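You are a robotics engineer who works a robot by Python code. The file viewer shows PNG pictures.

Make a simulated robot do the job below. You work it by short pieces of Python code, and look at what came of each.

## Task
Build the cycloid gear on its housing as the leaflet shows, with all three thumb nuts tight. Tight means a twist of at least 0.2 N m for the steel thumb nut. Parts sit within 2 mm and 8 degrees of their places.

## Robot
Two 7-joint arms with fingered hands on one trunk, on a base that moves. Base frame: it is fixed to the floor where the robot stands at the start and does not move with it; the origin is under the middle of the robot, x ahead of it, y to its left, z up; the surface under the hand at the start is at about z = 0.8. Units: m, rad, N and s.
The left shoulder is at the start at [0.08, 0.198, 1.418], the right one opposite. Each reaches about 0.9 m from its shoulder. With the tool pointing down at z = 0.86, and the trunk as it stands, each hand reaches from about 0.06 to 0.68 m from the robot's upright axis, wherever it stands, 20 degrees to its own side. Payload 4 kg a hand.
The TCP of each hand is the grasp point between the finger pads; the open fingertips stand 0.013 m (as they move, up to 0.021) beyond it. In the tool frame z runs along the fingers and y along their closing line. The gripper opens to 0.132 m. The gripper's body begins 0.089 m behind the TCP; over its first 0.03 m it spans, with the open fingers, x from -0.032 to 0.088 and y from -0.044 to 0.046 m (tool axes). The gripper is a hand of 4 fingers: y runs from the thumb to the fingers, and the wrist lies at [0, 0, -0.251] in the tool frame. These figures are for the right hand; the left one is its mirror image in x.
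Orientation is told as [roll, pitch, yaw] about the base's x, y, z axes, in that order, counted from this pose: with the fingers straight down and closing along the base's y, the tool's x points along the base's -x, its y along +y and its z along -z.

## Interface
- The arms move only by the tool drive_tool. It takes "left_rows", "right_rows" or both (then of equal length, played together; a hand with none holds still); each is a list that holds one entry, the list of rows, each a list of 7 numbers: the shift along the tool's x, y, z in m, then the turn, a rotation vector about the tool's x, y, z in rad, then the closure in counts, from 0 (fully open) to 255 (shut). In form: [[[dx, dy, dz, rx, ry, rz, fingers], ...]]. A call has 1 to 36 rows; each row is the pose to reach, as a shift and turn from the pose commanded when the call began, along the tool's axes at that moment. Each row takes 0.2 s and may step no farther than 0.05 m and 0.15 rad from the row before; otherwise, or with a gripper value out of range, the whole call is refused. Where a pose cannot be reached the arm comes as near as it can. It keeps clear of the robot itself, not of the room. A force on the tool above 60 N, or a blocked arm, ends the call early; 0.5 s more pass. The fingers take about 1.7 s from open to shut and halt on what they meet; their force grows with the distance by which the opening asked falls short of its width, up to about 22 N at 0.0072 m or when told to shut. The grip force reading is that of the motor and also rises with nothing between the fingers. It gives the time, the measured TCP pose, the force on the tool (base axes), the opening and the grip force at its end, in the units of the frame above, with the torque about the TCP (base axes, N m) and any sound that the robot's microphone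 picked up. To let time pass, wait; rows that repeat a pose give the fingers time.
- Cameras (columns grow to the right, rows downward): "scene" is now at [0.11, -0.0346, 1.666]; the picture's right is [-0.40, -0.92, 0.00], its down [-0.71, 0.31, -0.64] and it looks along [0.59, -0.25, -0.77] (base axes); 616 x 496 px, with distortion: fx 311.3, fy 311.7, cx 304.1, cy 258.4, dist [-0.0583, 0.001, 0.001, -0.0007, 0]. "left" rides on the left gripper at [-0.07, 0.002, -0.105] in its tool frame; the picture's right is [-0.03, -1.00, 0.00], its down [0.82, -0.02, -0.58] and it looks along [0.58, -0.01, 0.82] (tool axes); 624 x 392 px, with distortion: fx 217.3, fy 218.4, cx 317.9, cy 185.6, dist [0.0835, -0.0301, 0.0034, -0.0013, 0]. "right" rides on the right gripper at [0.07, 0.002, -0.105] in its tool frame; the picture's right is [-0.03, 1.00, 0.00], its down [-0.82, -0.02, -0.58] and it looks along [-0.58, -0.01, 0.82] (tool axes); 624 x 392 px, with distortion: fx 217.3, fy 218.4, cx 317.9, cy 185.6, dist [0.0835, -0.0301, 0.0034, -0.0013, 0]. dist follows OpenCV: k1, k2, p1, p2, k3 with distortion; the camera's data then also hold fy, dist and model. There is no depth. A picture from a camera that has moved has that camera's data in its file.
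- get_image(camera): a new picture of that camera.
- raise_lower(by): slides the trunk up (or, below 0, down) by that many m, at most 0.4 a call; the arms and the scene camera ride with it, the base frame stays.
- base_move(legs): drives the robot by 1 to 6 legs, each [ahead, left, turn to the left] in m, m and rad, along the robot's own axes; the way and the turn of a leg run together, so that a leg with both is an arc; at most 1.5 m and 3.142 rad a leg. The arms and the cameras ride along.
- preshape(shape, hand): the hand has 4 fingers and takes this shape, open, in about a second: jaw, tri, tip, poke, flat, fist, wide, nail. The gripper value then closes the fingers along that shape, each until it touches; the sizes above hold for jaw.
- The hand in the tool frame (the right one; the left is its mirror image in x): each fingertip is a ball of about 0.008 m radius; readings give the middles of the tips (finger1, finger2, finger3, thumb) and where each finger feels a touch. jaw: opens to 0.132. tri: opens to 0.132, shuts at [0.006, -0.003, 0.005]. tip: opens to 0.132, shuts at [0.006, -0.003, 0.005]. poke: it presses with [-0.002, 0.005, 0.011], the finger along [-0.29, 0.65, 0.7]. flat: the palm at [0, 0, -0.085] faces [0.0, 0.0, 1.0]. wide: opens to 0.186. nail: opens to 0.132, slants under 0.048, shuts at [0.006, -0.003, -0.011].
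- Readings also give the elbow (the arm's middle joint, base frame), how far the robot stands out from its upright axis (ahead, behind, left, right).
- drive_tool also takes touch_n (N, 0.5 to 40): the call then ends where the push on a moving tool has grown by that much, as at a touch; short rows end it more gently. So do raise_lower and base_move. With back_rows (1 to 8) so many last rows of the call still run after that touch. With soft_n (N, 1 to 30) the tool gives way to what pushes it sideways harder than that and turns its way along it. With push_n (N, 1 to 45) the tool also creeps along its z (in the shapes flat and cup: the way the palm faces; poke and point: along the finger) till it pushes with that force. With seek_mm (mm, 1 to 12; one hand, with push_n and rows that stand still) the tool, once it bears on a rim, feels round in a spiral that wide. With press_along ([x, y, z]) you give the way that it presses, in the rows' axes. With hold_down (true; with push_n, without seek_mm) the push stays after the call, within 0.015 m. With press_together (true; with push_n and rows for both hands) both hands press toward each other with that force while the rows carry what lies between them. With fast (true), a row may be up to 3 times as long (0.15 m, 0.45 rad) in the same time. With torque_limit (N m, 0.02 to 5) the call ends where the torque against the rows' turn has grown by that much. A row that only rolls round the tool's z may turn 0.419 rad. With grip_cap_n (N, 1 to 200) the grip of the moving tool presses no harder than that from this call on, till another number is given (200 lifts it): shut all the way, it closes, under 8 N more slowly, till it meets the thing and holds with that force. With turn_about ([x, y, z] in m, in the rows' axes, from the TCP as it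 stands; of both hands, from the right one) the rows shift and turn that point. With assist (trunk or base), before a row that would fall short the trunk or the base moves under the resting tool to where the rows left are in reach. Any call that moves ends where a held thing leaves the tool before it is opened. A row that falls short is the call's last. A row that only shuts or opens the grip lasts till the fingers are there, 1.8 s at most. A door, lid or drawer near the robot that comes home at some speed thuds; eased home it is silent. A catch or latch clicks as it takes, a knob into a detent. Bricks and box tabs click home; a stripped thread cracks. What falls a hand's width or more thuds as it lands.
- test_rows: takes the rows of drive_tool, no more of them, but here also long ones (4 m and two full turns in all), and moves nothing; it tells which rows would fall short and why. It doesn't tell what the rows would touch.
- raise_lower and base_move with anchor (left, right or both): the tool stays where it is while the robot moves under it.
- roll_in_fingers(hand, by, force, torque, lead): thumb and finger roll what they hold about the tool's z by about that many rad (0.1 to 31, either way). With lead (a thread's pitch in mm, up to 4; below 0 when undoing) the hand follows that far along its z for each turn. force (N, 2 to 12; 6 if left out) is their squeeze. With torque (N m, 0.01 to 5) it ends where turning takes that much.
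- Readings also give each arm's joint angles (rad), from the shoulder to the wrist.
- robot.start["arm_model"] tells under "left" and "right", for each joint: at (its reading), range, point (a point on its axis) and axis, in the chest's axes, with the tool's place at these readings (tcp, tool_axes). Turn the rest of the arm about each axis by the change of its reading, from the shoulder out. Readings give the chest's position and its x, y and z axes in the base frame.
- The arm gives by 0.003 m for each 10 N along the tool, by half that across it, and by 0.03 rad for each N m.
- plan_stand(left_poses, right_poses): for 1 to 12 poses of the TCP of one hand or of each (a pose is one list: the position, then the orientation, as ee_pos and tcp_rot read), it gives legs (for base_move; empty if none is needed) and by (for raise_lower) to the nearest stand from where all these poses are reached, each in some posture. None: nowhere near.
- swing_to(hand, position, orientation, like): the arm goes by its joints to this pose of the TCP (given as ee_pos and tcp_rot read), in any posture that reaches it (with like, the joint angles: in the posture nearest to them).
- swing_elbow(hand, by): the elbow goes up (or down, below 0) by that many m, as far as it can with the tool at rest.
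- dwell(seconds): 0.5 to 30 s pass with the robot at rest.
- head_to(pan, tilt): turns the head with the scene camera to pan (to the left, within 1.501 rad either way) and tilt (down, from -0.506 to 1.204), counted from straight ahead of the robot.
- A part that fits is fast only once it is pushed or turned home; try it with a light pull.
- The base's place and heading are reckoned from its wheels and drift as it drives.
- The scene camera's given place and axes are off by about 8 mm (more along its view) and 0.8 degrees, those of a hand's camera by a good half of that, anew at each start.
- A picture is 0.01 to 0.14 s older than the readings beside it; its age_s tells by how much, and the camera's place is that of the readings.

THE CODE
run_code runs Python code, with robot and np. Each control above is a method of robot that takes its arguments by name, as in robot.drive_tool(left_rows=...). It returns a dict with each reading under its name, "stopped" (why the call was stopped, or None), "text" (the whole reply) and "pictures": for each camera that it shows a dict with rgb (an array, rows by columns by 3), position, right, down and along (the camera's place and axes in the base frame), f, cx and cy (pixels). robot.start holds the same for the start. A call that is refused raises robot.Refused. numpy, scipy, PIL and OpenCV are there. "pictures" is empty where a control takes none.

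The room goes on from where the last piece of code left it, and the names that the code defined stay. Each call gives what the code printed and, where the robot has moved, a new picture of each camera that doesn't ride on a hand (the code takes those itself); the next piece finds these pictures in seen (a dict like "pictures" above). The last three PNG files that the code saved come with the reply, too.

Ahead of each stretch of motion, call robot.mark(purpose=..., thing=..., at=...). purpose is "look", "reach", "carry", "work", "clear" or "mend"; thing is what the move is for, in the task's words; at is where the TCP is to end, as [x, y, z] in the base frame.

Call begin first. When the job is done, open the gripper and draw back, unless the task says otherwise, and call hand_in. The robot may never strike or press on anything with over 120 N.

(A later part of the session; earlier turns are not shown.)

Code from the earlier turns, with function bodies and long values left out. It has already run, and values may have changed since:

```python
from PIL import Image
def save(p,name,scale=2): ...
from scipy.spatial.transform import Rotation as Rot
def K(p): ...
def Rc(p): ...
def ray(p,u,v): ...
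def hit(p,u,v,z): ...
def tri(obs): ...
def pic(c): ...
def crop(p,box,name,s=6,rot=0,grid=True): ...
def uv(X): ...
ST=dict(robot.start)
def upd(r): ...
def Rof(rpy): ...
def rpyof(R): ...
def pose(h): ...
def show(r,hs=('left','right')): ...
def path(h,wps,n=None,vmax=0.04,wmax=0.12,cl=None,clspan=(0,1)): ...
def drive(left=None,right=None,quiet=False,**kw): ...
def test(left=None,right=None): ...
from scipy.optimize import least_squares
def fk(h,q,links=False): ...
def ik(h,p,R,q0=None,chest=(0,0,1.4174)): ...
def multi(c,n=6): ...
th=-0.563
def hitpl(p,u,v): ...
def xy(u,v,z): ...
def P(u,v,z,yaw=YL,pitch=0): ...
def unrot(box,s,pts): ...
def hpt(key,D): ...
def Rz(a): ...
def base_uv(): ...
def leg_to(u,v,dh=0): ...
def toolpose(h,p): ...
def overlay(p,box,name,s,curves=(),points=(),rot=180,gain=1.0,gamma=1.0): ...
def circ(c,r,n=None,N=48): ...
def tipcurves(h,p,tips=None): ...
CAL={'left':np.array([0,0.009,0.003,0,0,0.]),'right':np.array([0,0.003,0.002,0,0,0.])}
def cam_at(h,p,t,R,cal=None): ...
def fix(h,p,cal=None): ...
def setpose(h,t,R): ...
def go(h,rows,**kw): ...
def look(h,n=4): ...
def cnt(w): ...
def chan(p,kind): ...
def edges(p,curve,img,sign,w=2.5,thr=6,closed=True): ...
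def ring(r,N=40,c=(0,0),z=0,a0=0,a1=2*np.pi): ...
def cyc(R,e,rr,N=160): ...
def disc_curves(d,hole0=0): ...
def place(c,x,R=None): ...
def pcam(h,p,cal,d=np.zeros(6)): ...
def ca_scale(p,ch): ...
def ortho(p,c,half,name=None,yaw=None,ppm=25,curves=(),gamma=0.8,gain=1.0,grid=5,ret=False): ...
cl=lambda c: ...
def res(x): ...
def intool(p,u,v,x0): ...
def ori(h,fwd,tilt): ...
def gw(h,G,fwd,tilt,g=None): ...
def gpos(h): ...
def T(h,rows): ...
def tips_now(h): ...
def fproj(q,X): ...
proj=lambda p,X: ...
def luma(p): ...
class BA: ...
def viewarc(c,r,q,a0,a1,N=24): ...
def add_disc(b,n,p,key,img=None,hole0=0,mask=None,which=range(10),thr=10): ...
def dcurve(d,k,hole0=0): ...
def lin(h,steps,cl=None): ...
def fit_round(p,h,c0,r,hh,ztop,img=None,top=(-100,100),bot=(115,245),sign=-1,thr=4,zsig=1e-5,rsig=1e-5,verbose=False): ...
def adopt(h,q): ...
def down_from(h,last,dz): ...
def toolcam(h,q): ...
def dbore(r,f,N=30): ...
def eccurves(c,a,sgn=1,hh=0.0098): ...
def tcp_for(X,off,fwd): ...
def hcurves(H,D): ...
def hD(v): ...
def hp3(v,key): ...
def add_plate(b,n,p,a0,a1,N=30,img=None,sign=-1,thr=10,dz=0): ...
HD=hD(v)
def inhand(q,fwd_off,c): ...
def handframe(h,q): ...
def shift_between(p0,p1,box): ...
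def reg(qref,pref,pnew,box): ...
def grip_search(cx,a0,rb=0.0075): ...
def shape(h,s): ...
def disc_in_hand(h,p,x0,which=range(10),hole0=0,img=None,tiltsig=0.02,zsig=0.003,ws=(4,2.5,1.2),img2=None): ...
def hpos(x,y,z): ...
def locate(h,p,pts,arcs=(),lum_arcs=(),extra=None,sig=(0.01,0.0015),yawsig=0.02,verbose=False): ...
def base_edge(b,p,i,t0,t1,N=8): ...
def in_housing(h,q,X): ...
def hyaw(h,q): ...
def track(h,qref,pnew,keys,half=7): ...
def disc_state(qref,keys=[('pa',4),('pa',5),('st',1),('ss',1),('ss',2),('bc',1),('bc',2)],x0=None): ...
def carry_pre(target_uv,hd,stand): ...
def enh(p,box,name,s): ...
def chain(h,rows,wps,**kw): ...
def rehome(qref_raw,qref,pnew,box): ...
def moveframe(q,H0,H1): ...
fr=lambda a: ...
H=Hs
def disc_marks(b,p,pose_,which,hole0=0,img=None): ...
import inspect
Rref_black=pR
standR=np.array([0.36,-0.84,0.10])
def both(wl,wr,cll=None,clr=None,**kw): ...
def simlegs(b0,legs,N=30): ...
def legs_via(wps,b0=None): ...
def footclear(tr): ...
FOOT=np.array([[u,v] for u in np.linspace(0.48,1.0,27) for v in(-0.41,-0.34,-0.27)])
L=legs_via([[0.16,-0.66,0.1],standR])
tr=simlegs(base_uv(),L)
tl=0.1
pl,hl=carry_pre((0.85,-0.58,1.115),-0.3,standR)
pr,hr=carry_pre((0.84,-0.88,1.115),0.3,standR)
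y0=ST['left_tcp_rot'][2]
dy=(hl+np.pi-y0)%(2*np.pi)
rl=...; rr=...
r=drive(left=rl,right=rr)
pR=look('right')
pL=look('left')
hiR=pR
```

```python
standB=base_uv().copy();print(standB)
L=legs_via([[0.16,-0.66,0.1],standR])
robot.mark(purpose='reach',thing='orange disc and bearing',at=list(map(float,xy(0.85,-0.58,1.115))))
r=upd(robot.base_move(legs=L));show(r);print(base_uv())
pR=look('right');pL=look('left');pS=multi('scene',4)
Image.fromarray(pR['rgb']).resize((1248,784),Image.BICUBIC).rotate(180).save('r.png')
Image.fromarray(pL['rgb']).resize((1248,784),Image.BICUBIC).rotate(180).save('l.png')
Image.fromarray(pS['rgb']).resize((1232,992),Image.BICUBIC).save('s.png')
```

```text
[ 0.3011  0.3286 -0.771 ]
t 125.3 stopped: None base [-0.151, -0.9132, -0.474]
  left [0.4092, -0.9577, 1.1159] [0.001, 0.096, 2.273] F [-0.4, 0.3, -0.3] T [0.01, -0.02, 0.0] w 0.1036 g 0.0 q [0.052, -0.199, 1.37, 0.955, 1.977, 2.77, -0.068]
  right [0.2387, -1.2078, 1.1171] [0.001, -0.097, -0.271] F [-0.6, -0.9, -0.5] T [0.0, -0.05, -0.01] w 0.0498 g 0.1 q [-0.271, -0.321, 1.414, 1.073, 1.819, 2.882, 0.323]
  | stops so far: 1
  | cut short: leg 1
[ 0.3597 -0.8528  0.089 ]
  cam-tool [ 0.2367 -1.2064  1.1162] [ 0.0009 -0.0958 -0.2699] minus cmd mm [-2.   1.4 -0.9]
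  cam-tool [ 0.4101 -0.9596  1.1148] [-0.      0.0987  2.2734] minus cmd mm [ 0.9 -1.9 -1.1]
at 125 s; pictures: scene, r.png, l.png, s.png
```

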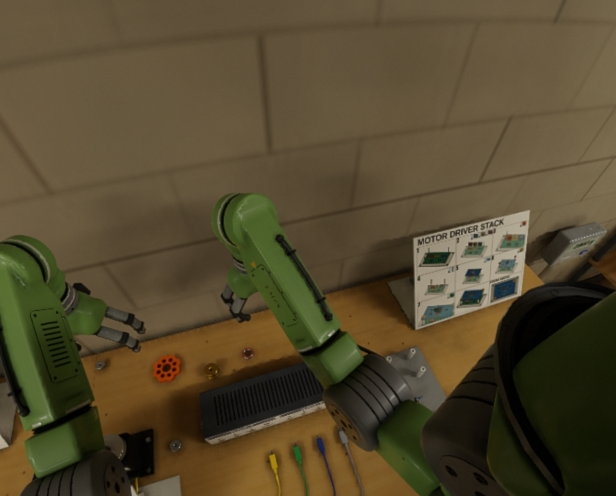

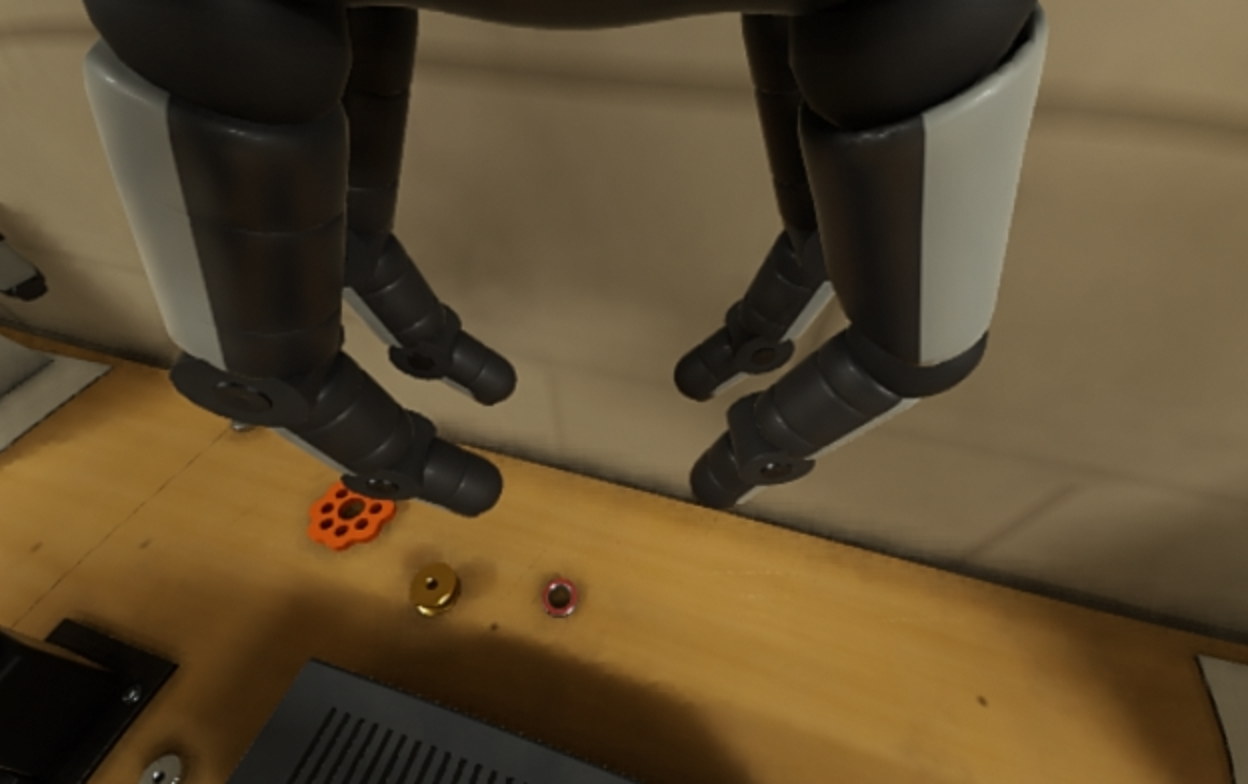

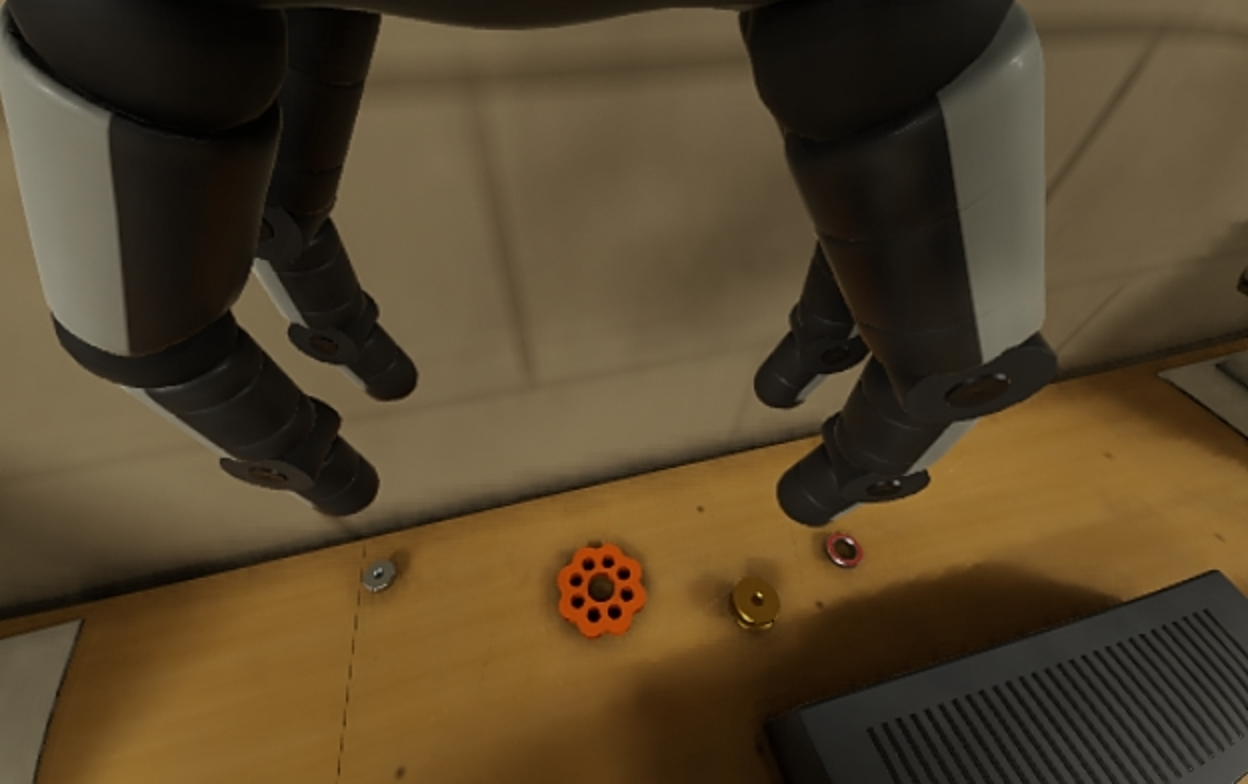

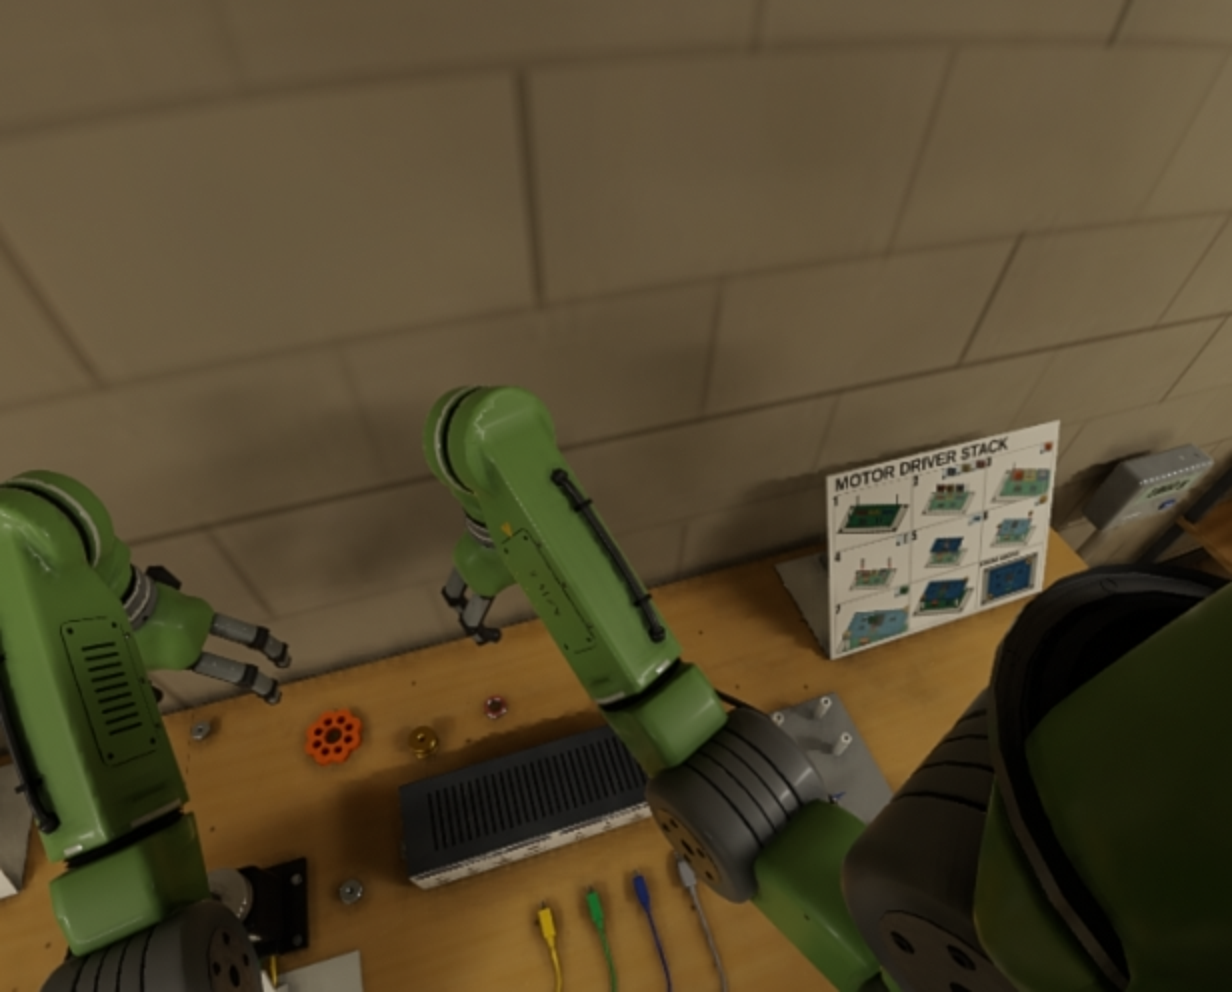

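```python
print(r['text'].split('\n')[-3:])
R1L,R1R,R1S=pL,pR,pS
un=lambda x,y:(623.5-x/2,391.5-y/2)
for n,(x,y),z in [('orange',(601,589),0.812),('bearing',(843,548),0.81),('nut2',(379,574),0.815),('spool',(756,598),0.83)]:
    print(n,'L',uv(hit(pL,*un(x,y),z)))
for n,(x,y),z in [('orange',(351,509),0.812),('bearing',(560,596),0.81),('nut3',(164,774),0.815),('spool',(432,584),0.83)]:
    print(n,'R',uv(hit(pR,*un(x,y),z)))
for n,(x,y),z in [('orange',(334,736),0.812),('bearing',(496,707),0.81),('nut2',(200,731),0.815),('nut3',(349,891),0.815),('motor plate',(305,858),0.805),('motor plate',(308,947),0.805),('box',(402,788),0.86),('box',(407,880),0.86),('leaflet base',(359,951),0.803)]:
    print(n,'S',uv(hit(pS,x/2-.25,y/2-.25,z)))
for x,y in [(200,570),(500,505),(800,440),(1100,370)]: print('back edge',uv(hit(pL,*un(x,y),0.802)))
O0=hit(pL,*un(601,589),0.812)
ortho(pL,O0,0.05,'o.png',yaw=th-np.pi/2,ppm=9,grid=10)
Bb=hit(pL,*un(843,548),0.81);ortho(pL,Bb,0.025,'b1.png',yaw=th-np.pi/2,ppm=14)
Bb2=hit(pR,*un(560,596),0.81);ortho(pR,Bb2,0.025,'b2.png',yaw=th-np.pi/2,ppm=14)
```

```text
['head pan, tilt: [-0.408, 0.876]', 'stops so far: 1', 'cut short: leg 1']
orange L [ 0.9127 -0.6097  0.812 ]
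bearing L [ 0.8881 -0.8389  0.81  ]
nut2 L [ 0.9813 -0.424   0.815 ]
spool L [ 0.8647 -0.7307  0.83  ]
orange R [ 0.9074 -0.6019  0.812 ]
bearing R [ 0.8817 -0.8319  0.81  ]
nut3 R [ 0.7008 -0.6112  0.815 ]
spool R [ 0.8575 -0.7269  0.83  ]
orange S [ 0.8954 -0.5984  0.812 ]
bearing S [ 0.8696 -0.8284  0.81  ]
nut2 S [ 0.9584 -0.4103  0.815 ]
nut3 S [ 0.6873 -0.6055  0.815 ]
motor plate S [ 0.7449 -0.5503  0.805 ]
motor plate S [ 0.642  -0.5495  0.805 ]
box S [ 0.7766 -0.6939  0.86  ]
box S [ 0.6683 -0.6865  0.86  ]
leaflet base S [ 0.6209 -0.6079  0.803 ]
back edge [ 1.0383 -0.2675  0.802 ]
back edge [ 1.0268 -0.5323  0.802 ]
back edge [ 1.0146 -0.8769  0.802 ]
back edge [ 1.0087 -1.2938  0.802 ]
at 125 s; pictures: o.png, b1.png, b2.png
```

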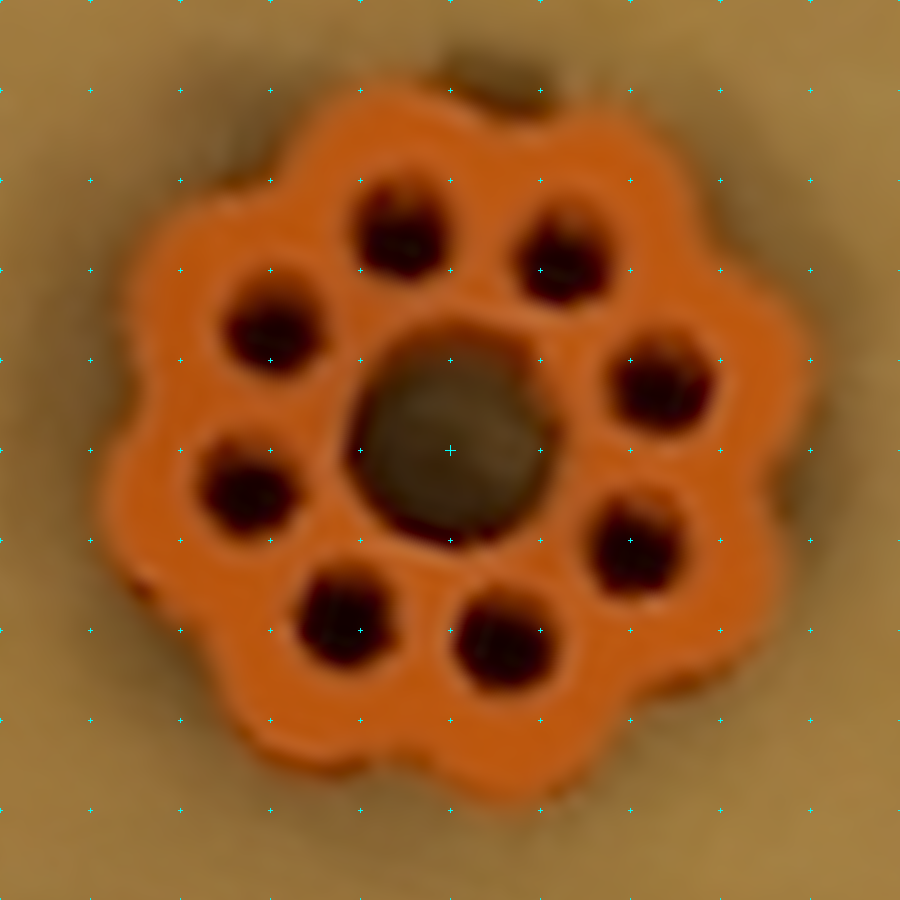

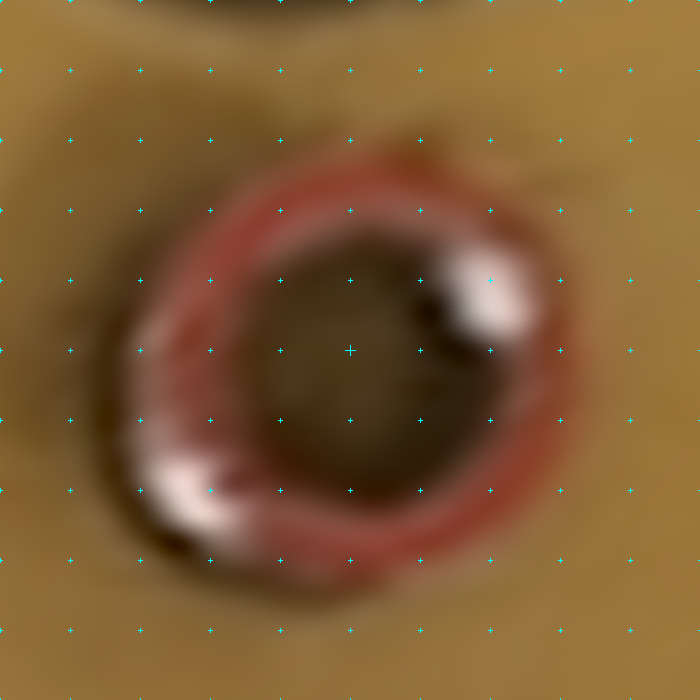

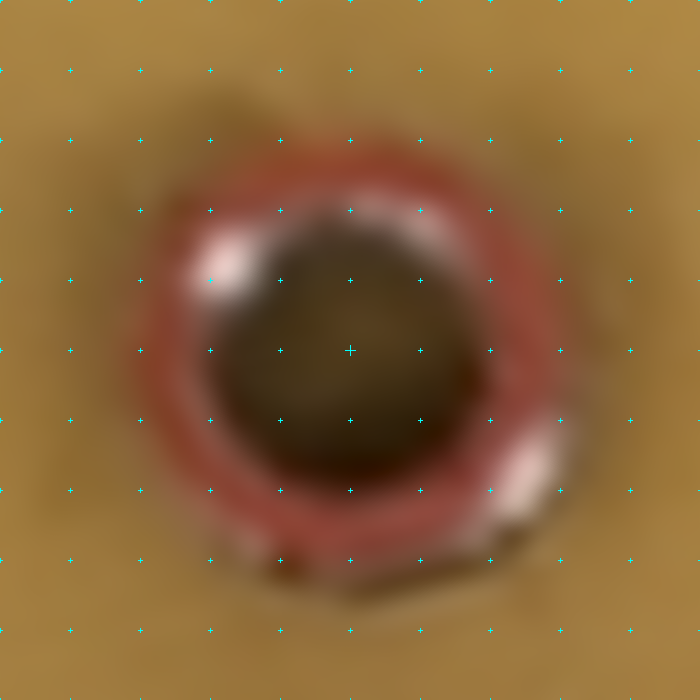

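```python
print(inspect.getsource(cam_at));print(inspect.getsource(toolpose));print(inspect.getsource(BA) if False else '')
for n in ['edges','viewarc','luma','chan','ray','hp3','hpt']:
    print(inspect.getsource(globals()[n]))
print([m for m in dir(BA) if not m.startswith('__')])
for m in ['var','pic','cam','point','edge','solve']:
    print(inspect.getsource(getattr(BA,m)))
overlay(R1R,(230,110,410,240),'r.png',6,tipcurves('right',R1R['raw'],R1R['tips']))
overlay(R1L,(200,100,470,240),'l.png',4,tipcurves('left',R1L['raw'],R1L['tips']))
```

```text
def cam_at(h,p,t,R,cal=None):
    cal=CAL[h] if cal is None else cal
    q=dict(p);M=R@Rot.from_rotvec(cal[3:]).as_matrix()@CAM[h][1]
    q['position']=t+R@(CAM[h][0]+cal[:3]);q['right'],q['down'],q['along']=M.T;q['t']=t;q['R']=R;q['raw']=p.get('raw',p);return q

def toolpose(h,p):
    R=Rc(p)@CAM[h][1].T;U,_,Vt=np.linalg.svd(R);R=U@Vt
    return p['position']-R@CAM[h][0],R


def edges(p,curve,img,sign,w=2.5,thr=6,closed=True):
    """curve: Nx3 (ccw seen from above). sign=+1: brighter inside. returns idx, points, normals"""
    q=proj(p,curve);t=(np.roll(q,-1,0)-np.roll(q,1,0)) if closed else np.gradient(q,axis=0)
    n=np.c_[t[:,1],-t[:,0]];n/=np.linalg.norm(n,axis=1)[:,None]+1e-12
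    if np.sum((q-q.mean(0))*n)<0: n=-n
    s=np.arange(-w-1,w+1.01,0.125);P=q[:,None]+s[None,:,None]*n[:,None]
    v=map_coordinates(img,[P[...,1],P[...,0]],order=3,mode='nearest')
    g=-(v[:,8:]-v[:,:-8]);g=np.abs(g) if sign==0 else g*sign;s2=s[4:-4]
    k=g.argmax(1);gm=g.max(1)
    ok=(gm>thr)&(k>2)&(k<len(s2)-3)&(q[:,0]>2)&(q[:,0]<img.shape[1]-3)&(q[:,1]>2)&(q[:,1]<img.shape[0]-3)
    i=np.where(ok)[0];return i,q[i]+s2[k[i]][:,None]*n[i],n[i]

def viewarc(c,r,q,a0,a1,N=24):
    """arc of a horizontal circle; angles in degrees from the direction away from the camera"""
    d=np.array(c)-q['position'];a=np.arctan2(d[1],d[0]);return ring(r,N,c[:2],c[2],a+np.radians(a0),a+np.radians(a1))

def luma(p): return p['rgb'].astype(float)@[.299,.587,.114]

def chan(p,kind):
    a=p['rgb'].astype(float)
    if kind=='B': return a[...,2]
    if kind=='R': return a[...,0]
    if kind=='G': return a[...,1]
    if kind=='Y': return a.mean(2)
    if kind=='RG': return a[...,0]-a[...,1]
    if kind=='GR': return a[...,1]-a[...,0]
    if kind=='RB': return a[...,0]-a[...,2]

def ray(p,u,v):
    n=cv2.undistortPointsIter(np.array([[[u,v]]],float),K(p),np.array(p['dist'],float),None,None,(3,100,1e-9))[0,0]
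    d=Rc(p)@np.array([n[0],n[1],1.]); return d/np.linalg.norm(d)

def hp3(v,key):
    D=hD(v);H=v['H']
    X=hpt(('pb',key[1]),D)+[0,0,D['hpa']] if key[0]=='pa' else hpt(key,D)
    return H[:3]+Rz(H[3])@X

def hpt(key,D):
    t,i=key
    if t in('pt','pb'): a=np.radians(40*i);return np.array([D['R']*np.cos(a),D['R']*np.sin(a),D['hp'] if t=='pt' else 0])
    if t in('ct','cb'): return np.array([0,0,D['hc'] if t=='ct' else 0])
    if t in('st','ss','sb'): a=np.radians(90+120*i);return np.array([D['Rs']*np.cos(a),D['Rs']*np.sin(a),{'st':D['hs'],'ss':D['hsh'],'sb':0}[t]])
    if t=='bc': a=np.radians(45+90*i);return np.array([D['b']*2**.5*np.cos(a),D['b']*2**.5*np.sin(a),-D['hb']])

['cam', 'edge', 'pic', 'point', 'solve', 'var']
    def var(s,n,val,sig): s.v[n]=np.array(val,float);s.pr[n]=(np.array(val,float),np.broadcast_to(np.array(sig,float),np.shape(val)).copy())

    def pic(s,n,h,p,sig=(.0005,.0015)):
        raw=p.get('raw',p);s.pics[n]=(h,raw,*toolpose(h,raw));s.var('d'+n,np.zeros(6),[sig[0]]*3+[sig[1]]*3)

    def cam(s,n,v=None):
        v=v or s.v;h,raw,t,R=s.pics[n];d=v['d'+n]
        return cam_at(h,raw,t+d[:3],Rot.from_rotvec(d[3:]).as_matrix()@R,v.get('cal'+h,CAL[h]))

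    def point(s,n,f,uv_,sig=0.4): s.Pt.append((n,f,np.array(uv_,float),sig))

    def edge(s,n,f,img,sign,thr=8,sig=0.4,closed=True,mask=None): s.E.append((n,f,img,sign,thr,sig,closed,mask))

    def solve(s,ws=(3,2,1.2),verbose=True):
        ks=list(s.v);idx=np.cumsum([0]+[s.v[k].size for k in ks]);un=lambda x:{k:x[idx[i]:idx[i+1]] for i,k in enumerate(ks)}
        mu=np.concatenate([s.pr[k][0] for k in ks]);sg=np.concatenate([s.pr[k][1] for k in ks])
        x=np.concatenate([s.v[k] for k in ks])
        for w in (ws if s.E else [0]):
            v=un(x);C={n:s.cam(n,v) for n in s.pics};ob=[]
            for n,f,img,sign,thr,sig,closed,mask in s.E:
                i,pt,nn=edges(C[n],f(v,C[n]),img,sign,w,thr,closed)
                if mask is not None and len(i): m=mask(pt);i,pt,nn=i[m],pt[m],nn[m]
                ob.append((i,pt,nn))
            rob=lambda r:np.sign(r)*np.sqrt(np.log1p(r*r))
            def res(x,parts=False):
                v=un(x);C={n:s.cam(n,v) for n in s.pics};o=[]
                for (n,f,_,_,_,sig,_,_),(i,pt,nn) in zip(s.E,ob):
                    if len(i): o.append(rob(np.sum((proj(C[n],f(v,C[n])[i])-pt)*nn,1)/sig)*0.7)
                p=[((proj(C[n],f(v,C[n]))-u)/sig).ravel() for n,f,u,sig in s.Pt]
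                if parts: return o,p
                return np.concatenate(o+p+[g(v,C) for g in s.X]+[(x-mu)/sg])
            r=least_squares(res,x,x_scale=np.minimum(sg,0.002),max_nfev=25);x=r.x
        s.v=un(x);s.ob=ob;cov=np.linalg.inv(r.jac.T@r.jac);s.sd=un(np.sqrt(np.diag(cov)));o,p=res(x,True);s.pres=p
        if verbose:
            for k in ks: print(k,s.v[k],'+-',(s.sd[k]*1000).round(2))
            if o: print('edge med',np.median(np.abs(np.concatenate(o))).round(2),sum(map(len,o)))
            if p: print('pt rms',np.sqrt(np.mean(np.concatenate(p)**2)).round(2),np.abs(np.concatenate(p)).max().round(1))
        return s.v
at 125 s; pictures: r.png, l.png
```

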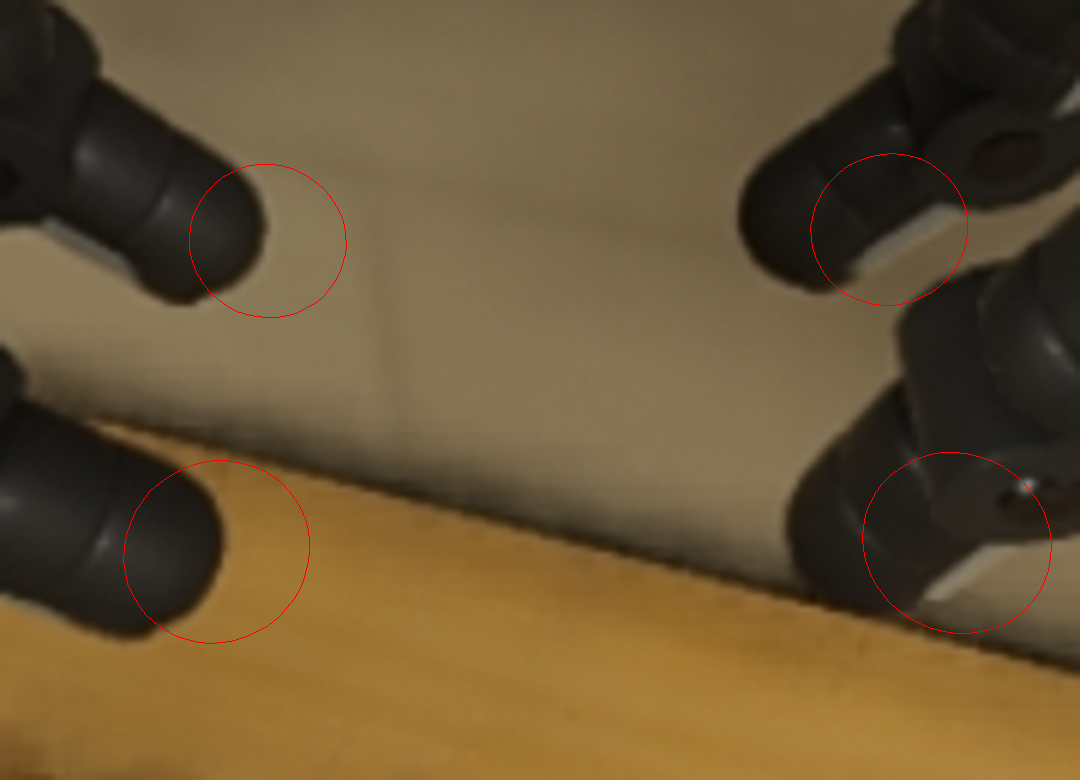

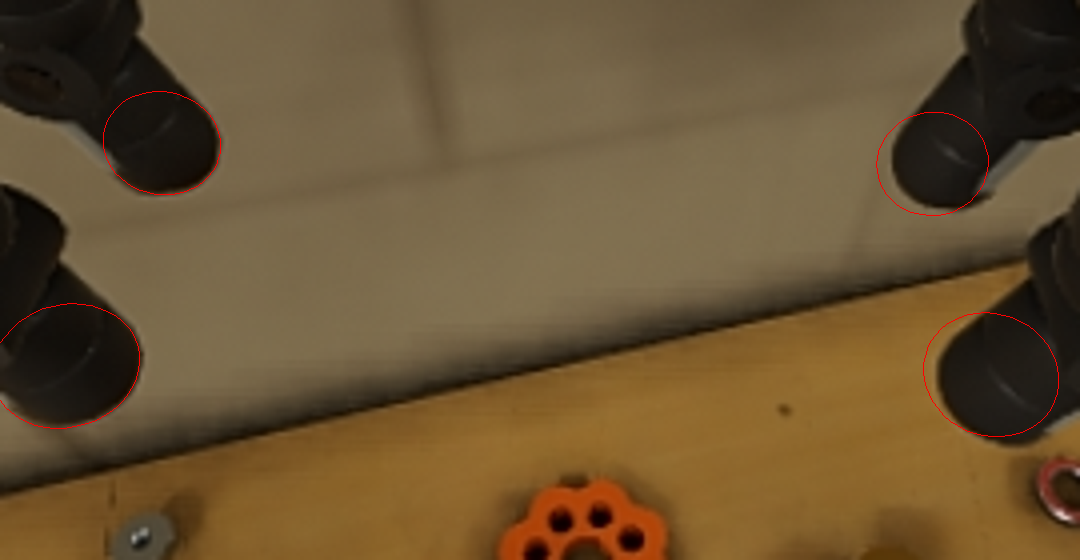

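```python
box=(270,210,410,330)
pts=unrot(box,8,{i:p for i,p in enumerate([(322,252),(483,322),(692,322),(850,245),(872,135),(770,58),(598,28),(422,60),(313,145),(203,148),(802,342),(143,660),(760,915),(1062,487)])})
keys=[('pa',i) for i in range(9)]+[('ss',i) for i in range(3)]+[('bc',i) for i in range(4)]
PP=np.array([proj(Rref_black,hp3({'H':H},k))[0] for k in keys]);QQ=np.array(list(pts.values()))
sh=QQ[:9].mean(0)-PP[:9].mean(0);print(sh)
m1={}
for q_ in QQ:
    d_=np.linalg.norm(PP+sh-q_,axis=1);k=keys[d_.argmin()];m1[k]=q_;print(k,d_.min().round(1),end='; ')
crop(hiR,(300,0,440,100),'r.png',8,180,False)
overlay(hiR,(300,0,440,100),'r2.png',8,hcurves(H,HD))
```

```text
[ 6.6029 -2.6552]
('pa', 6) 0.4; ('pa', 7) 0.6; ('pa', 8) 0.8; ('pa', 0) 0.8; ('pa', 1) 0.4; ('pa', 2) 0.3; ('pa', 3) 0.5; ('pa', 4) 0.6; ('pa', 5) 0.6; ('ss', 1) 1.3; ('ss', 2) 0.6; ('bc', 2) 1.6; ('bc', 3) 0.9; ('bc', 0) 1.2;
at 125 s; pictures: r.png, r2.png
```

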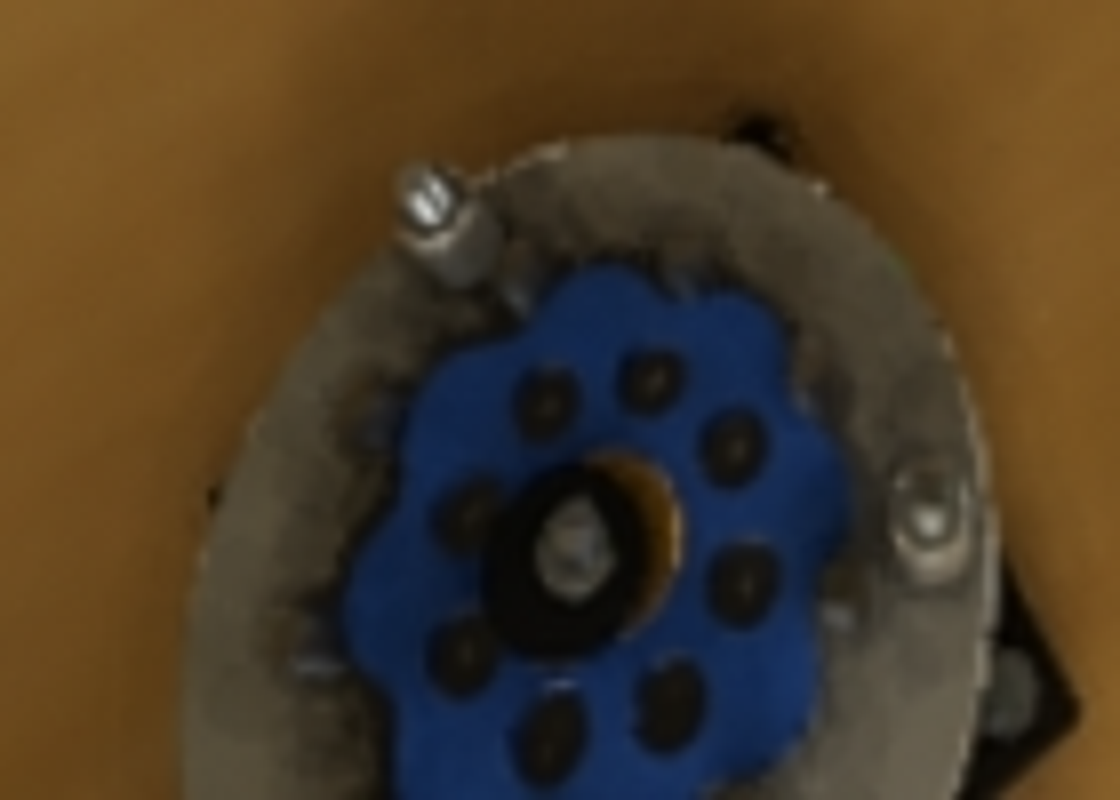

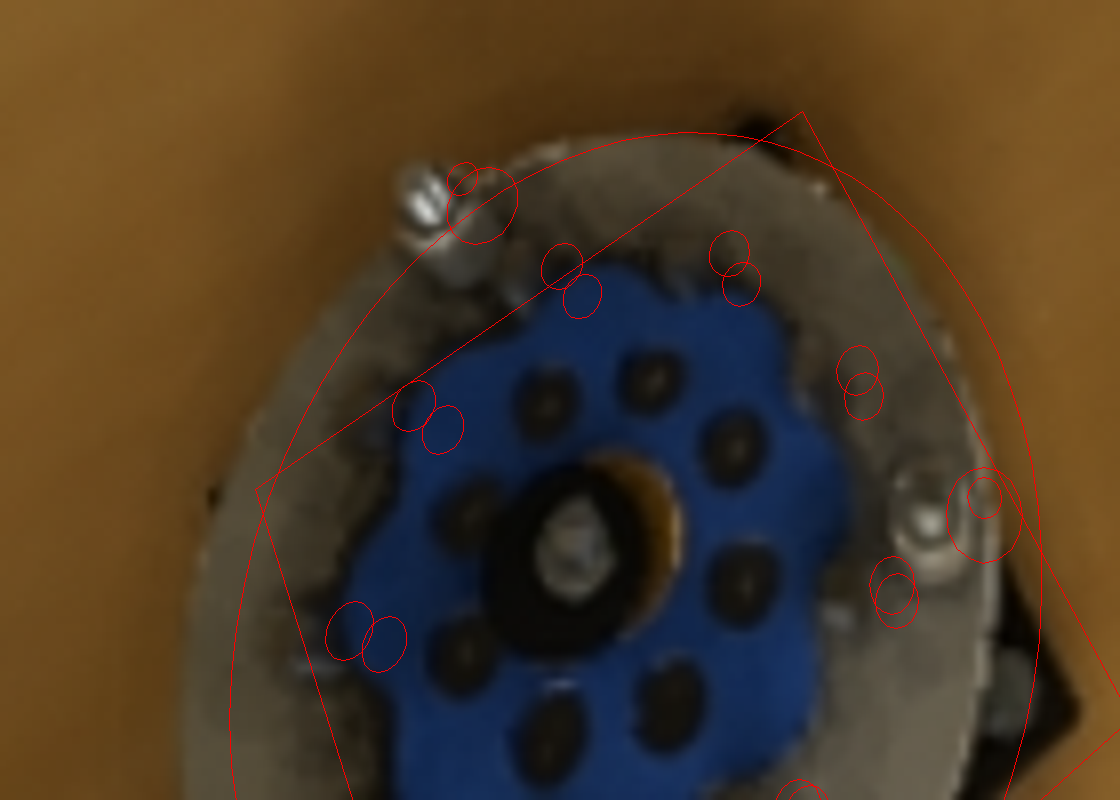

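```python
def tiparc(q,sx,sy,w,rb=0.0077):
    c=q['t']+q['R']@np.array([sx*0.018,sy*(w/2+0.008),0.005]);n=c-q['position'];D=np.linalg.norm(n);n/=D
    e1=q['R']@np.array([0,-sy,0.]);e1-=n*(e1@n);e1/=np.linalg.norm(e1);e2=np.cross(n,e1)
    a=np.radians(np.linspace(-55,55,12));return c+rb*(np.outer(np.cos(a),e1)+np.outer(np.sin(a),e2))
def runcal():
    b=BA();b.var('H',H,[.0007,.0007,.0005,.004]);b.var('calright',[0,0,0,0,0,0],[.005]*3+[.01]*3);b.v['calright']=np.array([0,-0.0042,0.002,0,0,0.])
    b.var('w',[0.0498,0.0077],[0.0007,0.0003])
    b.pic('a','right',Rref_black,(0.001,0.002));b.pic('b','right',hiR,(0.001,0.002));b.pic('c','right',R1R,(0.001,0.002));b.pic('l','left',R1L,(0.001,0.002))
    for k,u in m1.items(): b.point('a',lambda v,q,k=k:hp3(v,k),u,0.5)
    for k,u in unrot((300,0,440,100),8,{('ss',0):(436,212),('ss',2):(930,520),('bc',0):(755,108),('bc',3):(1083,712),('bc',1):(205,492)}).items(): b.point('b',lambda v,q,k=k:hp3(v,k),u,0.6)
    for n,ul,ur,z in [('O',(601,589),(351,509),0.812),('Bg',(844,548),(560,596),0.81),('Sp',(758,599),(432,584),0.83)]:
        b.var(n,hit(R1L,*un(*ul),z),[0.01,0.01,0.002 if n!='Sp' else 0.02]);b.point('l',lambda v,q,n=n:v[n],un(*ul),0.5);b.point('c',lambda v,q,n=n:v[n],un(*ur),0.5)
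    for n,p in (('b',hiR),('c',R1R)):
        for sx in(-1,1):
            for sy in(-1,1): b.edge(n,lambda v,q,sx=sx,sy=sy:tiparc(q,sx,sy,*v['w']),luma(p),-1,closed=False,sig=0.7)
    return b,b.solve((4,2.5,1.5))
bb,vv=runcal()
CALold=CAL['right'].copy();CAL['right']=vv['calright'].copy()
R1R=fix('right',R1R)
overlay(R1R,(230,110,410,240),'r.png',6,[tiparc(R1R,sx,sy,*vv['w']) for sx in(-1,1) for sy in (-1,1)])
print(uv(vv['O']),uv(vv['Bg']),uv(vv['Sp']))
```

```text
H [ 0.4908 -0.3021  0.85   -2.1475] +- [0.57 0.56 0.47 2.86]
calright [ 0.0009 -0.004   0.0041  0.0038 -0.0044  0.0024] +- [0.48 0.37 0.7  2.51 2.57 2.43]
w [0.0497 0.0077] +- [0.49 0.2 ]
da [ 0.0008  0.0002  0.0024  0.0002 -0.0013  0.0002] +- [0.71 0.66 0.74 1.84 1.86 1.82]
db [-0.0004  0.0003  0.0004  0.0012  0.001  -0.0002] +- [0.77 0.78 0.91 1.87 1.85 1.89]
dc [ 0.0007 -0.0002  0.0003 -0.0001 -0.001   0.    ] +- [0.9  0.91 0.96 1.91 1.89 1.92]
dl [-0.0007  0.0002 -0.0001  0.0004  0.0007 -0.0008] +- [0.89 0.91 0.97 1.89 1.92 1.92]
O [ 0.4457 -1.0029  0.8113] +- [1.35 1.2  1.63]
Bg [ 0.3013 -1.1833  0.8099] +- [1.14 1.27 1.55]
Sp [ 0.3384 -1.081   0.8263] +- [1.13 1.16 1.99]
edge med 0.25 95
pt rms 0.66 1.4
[ 0.9122 -0.6102  0.8113] [ 0.8864 -0.8399  0.8099] [ 0.8631 -0.7335  0.8263]
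at 125 s; pictures: r.png
```

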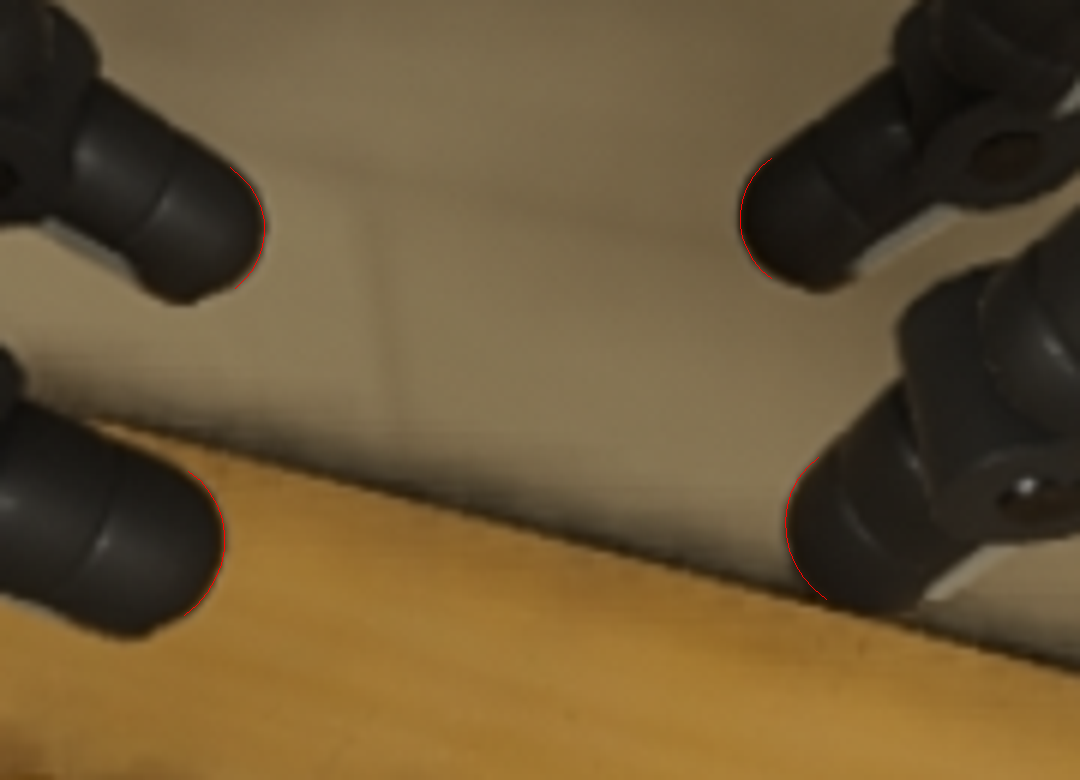

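```python
O0=vv['O'].copy();B0=vv['Bg'].copy()
fwdO=th+np.radians(-31);fwdB=th+0.28
tL=tcp_for([O0[0],O0[1],0.848],[0,-0.008,0],fwdO);tR=np.array([B0[0],B0[1],0.848])
rl,rr=both([([tL[0],tL[1],1.02],ori('left',0.5*(fwdO+ST['left_tcp_rot'][2]-np.pi),0.04)),(tL,ori('left',fwdO,0))],[([tR[0],tR[1],1.0],ori('right',fwdB,0.03)),(tR,ori('right',fwdB,0))],cnt(0.096),cnt(0.04))
print(len(rl),robot.test_rows(left_rows=[rl],right_rows=[rr])['text'].split('\n')[0])
robot.mark(purpose='reach',thing='orange disc and bearing',at=list(map(float,[tL[0],tL[1],0.815])))
r=drive(left=rl,right=rr)
print(uv(r['left_elbow']),uv(r['right_elbow']),r['chest position'])
setpose('left',tL,Rof(ori('left',fwdO,0)));setpose('right',tR,Rof(ori('right',fwdB,0)))
pL=look('left');pR=look('right')
crop(pL,(230,70,430,230),'l.png',5,180,False);crop(pR,(260,90,390,200),'r.png',8,180,False)
```

```text
8 every row is in reach
t 128.2 stopped: None base [-0.1511, -0.913, -0.474]
  left [0.4504, -1.009, 0.8472] [0.0, 0.0, 2.039] F [0.7, 0.8, 0.5] T [-0.01, 0.02, -0.01] w 0.0967 g 0.1 q [-0.033, 0.234, 0.744, 0.466, 2.611, 1.728, 0.44]
  right [0.3033, -1.1811, 0.8501] [-0.003, -0.006, -0.279] F [0.3, 0.3, 0.7] T [-0.04, -0.03, 0.0] w 0.0412 g 0.1 q [-0.346, 0.084, 0.787, 0.644, 2.567, 1.82, 1.154]
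  | left joints allow a turn about the tool's z of: [3.491, -2.443]
  | right joints allow a turn about the tool's z of: [1.745, -4.189]
  | stops so far: 1
[ 0.619  -0.6304  1.1754] [ 0.6056 -0.9666  1.1546] [-0.1448, -0.9115, 1.4027]
  cam-tool [ 0.4504 -1.0091  0.8471] [-0.001   0.003   2.0383] minus cmd mm [ 1.   0.9 -0.9]
  cam-tool [ 0.3004 -1.1798  0.8486] [ 0.0001 -0.005  -0.2796] minus cmd mm [-0.8  3.6  0.6]
at 128 s; pictures: scene, l.png, r.png
```

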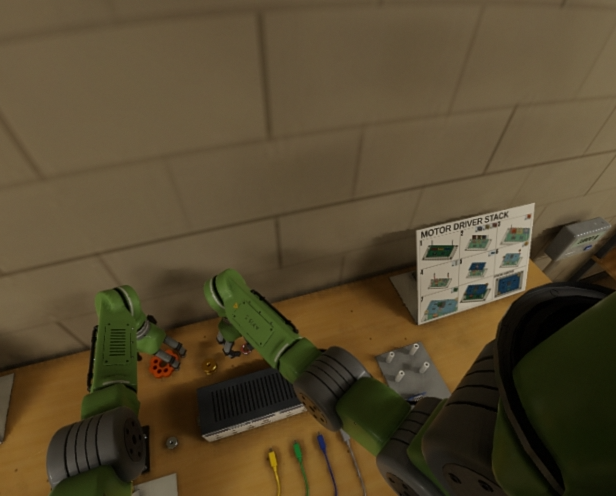

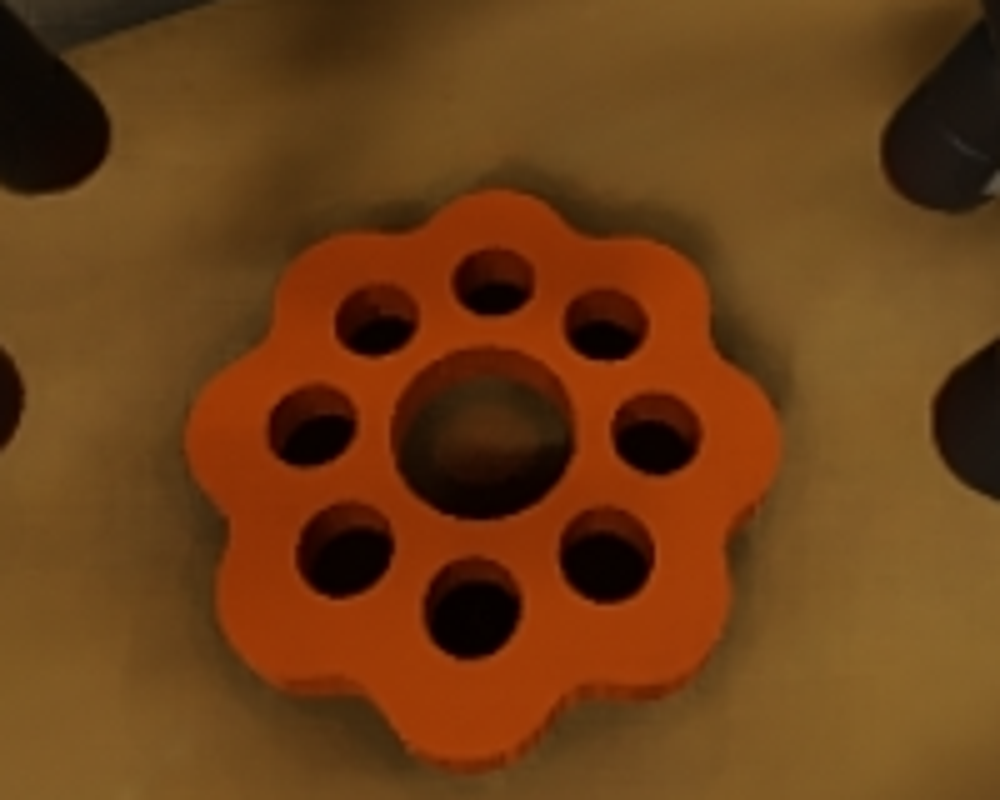

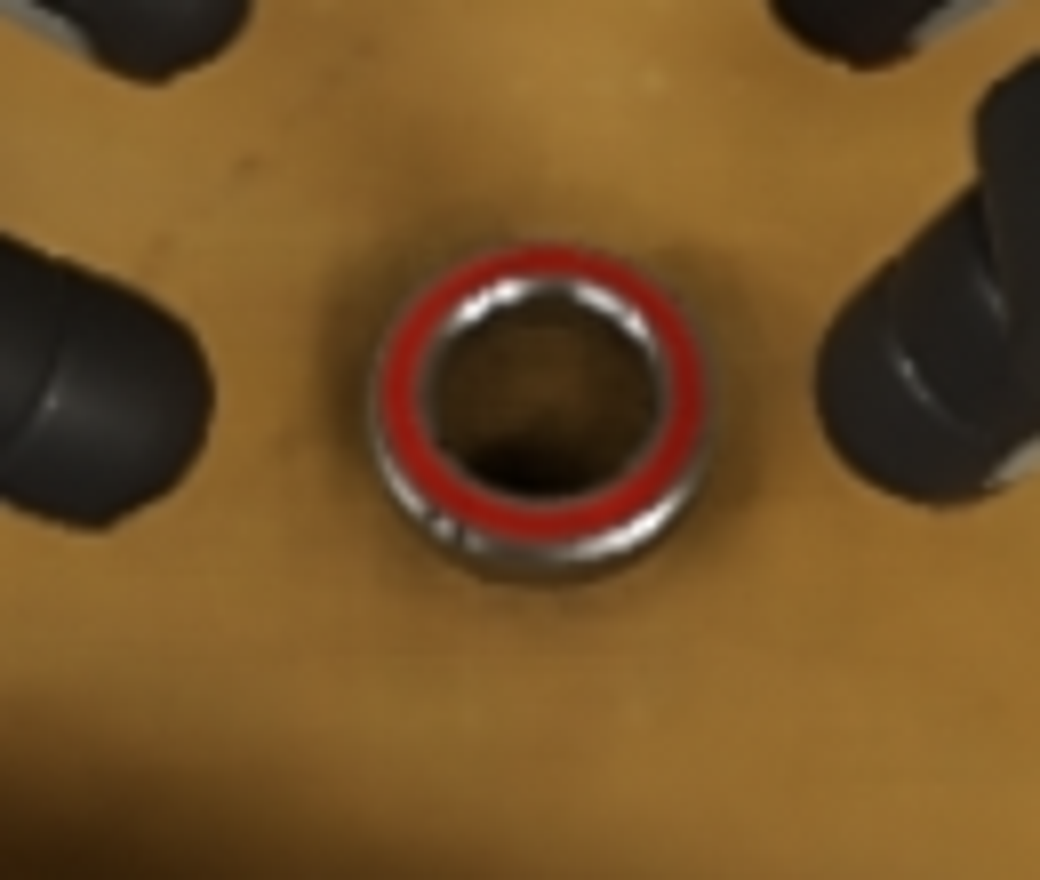

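```python
x,q,cv=disc_in_hand('left',pL,[0,-0.008,0.8122-pL['t'][2],np.pi/8,0,0],hole0=np.pi/8,img=chan(pL,'R'),img2=chan(pL,'RG'),tiltsig=0.004,zsig=0.001)
xO=x;overlay(q,(230,70,430,230),'l.png',5,cv)
# bearing: red seal ring
def fit_seal(h,p,x0,zsig=0.0005,r0=(0.0112,0.0147),rsig=0.002,tiltsig=1e-4,arc=(0,2*np.pi)):
    q=toolcam(h,p);x=np.r_[x0,r0,0,0];mu=x.copy();sg=np.array([.01,.01,zsig,rsig,rsig,tiltsig,tiltsig]);im=chan(p,'RG')
    cur=lambda x,k:ring(x[3+k],48,a0=arc[0],a1=arc[1])@Rot.from_rotvec([x[5],x[6],0]).as_matrix().T+x[:3]
    for w in (4,2.5,1.3):
        ob=[edges(q,cur(x,k),im,-1 if k==0 else 1,w,8) for k in (0,1)]
        def res(x):
            r=np.concatenate([np.sum((proj(q,cur(x,k)[i])-pt)*n,1) for k,(i,pt,n) in enumerate(ob) if len(i)])/0.4
            return np.r_[0.7*np.sign(r)*np.sqrt(np.log1p(r*r)),(x-mu)/sg]
        s=least_squares(res,x,x_scale=0.001);x=s.x
    print('  seal in hand mm',(x[:5]*1000).round(2),'tilt',np.degrees(x[5:]).round(1),'med',np.median(np.abs(s.fun)).round(2),len(s.fun))
    return x,q,[cl(cur(x,0)),cl(cur(x,1))]
qq=toolcam('right',pR);zt=0.8093-pR['t'][2]
c0=hit(qq,*unrot((260,90,390,200),8,{0:(543,392)})[0],zt)
xB,q,cv=fit_seal('right',pR,c0)
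overlay(q,(290,105,355,180),'r.png',14,cv+[(cl(ring(0.016))+xB[:3],(0,255,0)),(cl(ring(0.016))+xB[:3]-[0,0,0.007],(0,255,255)),(cl(ring(0.010))+xB[:3],(0,255,0)),(cl(ring(0.010))+xB[:3]-[0,0,0.007],(0,255,255))])
```

```text
disc in hand mm [ -0.78  -6.58 -35.41] deg [22.41 -0.03 -0.04] med 0.25 265
  seal in hand mm [  1.93  -0.35 -39.25  11.58  14.16] tilt [-0.  0.] med 0.12 103
at 128 s; pictures: l.png, r.png
```

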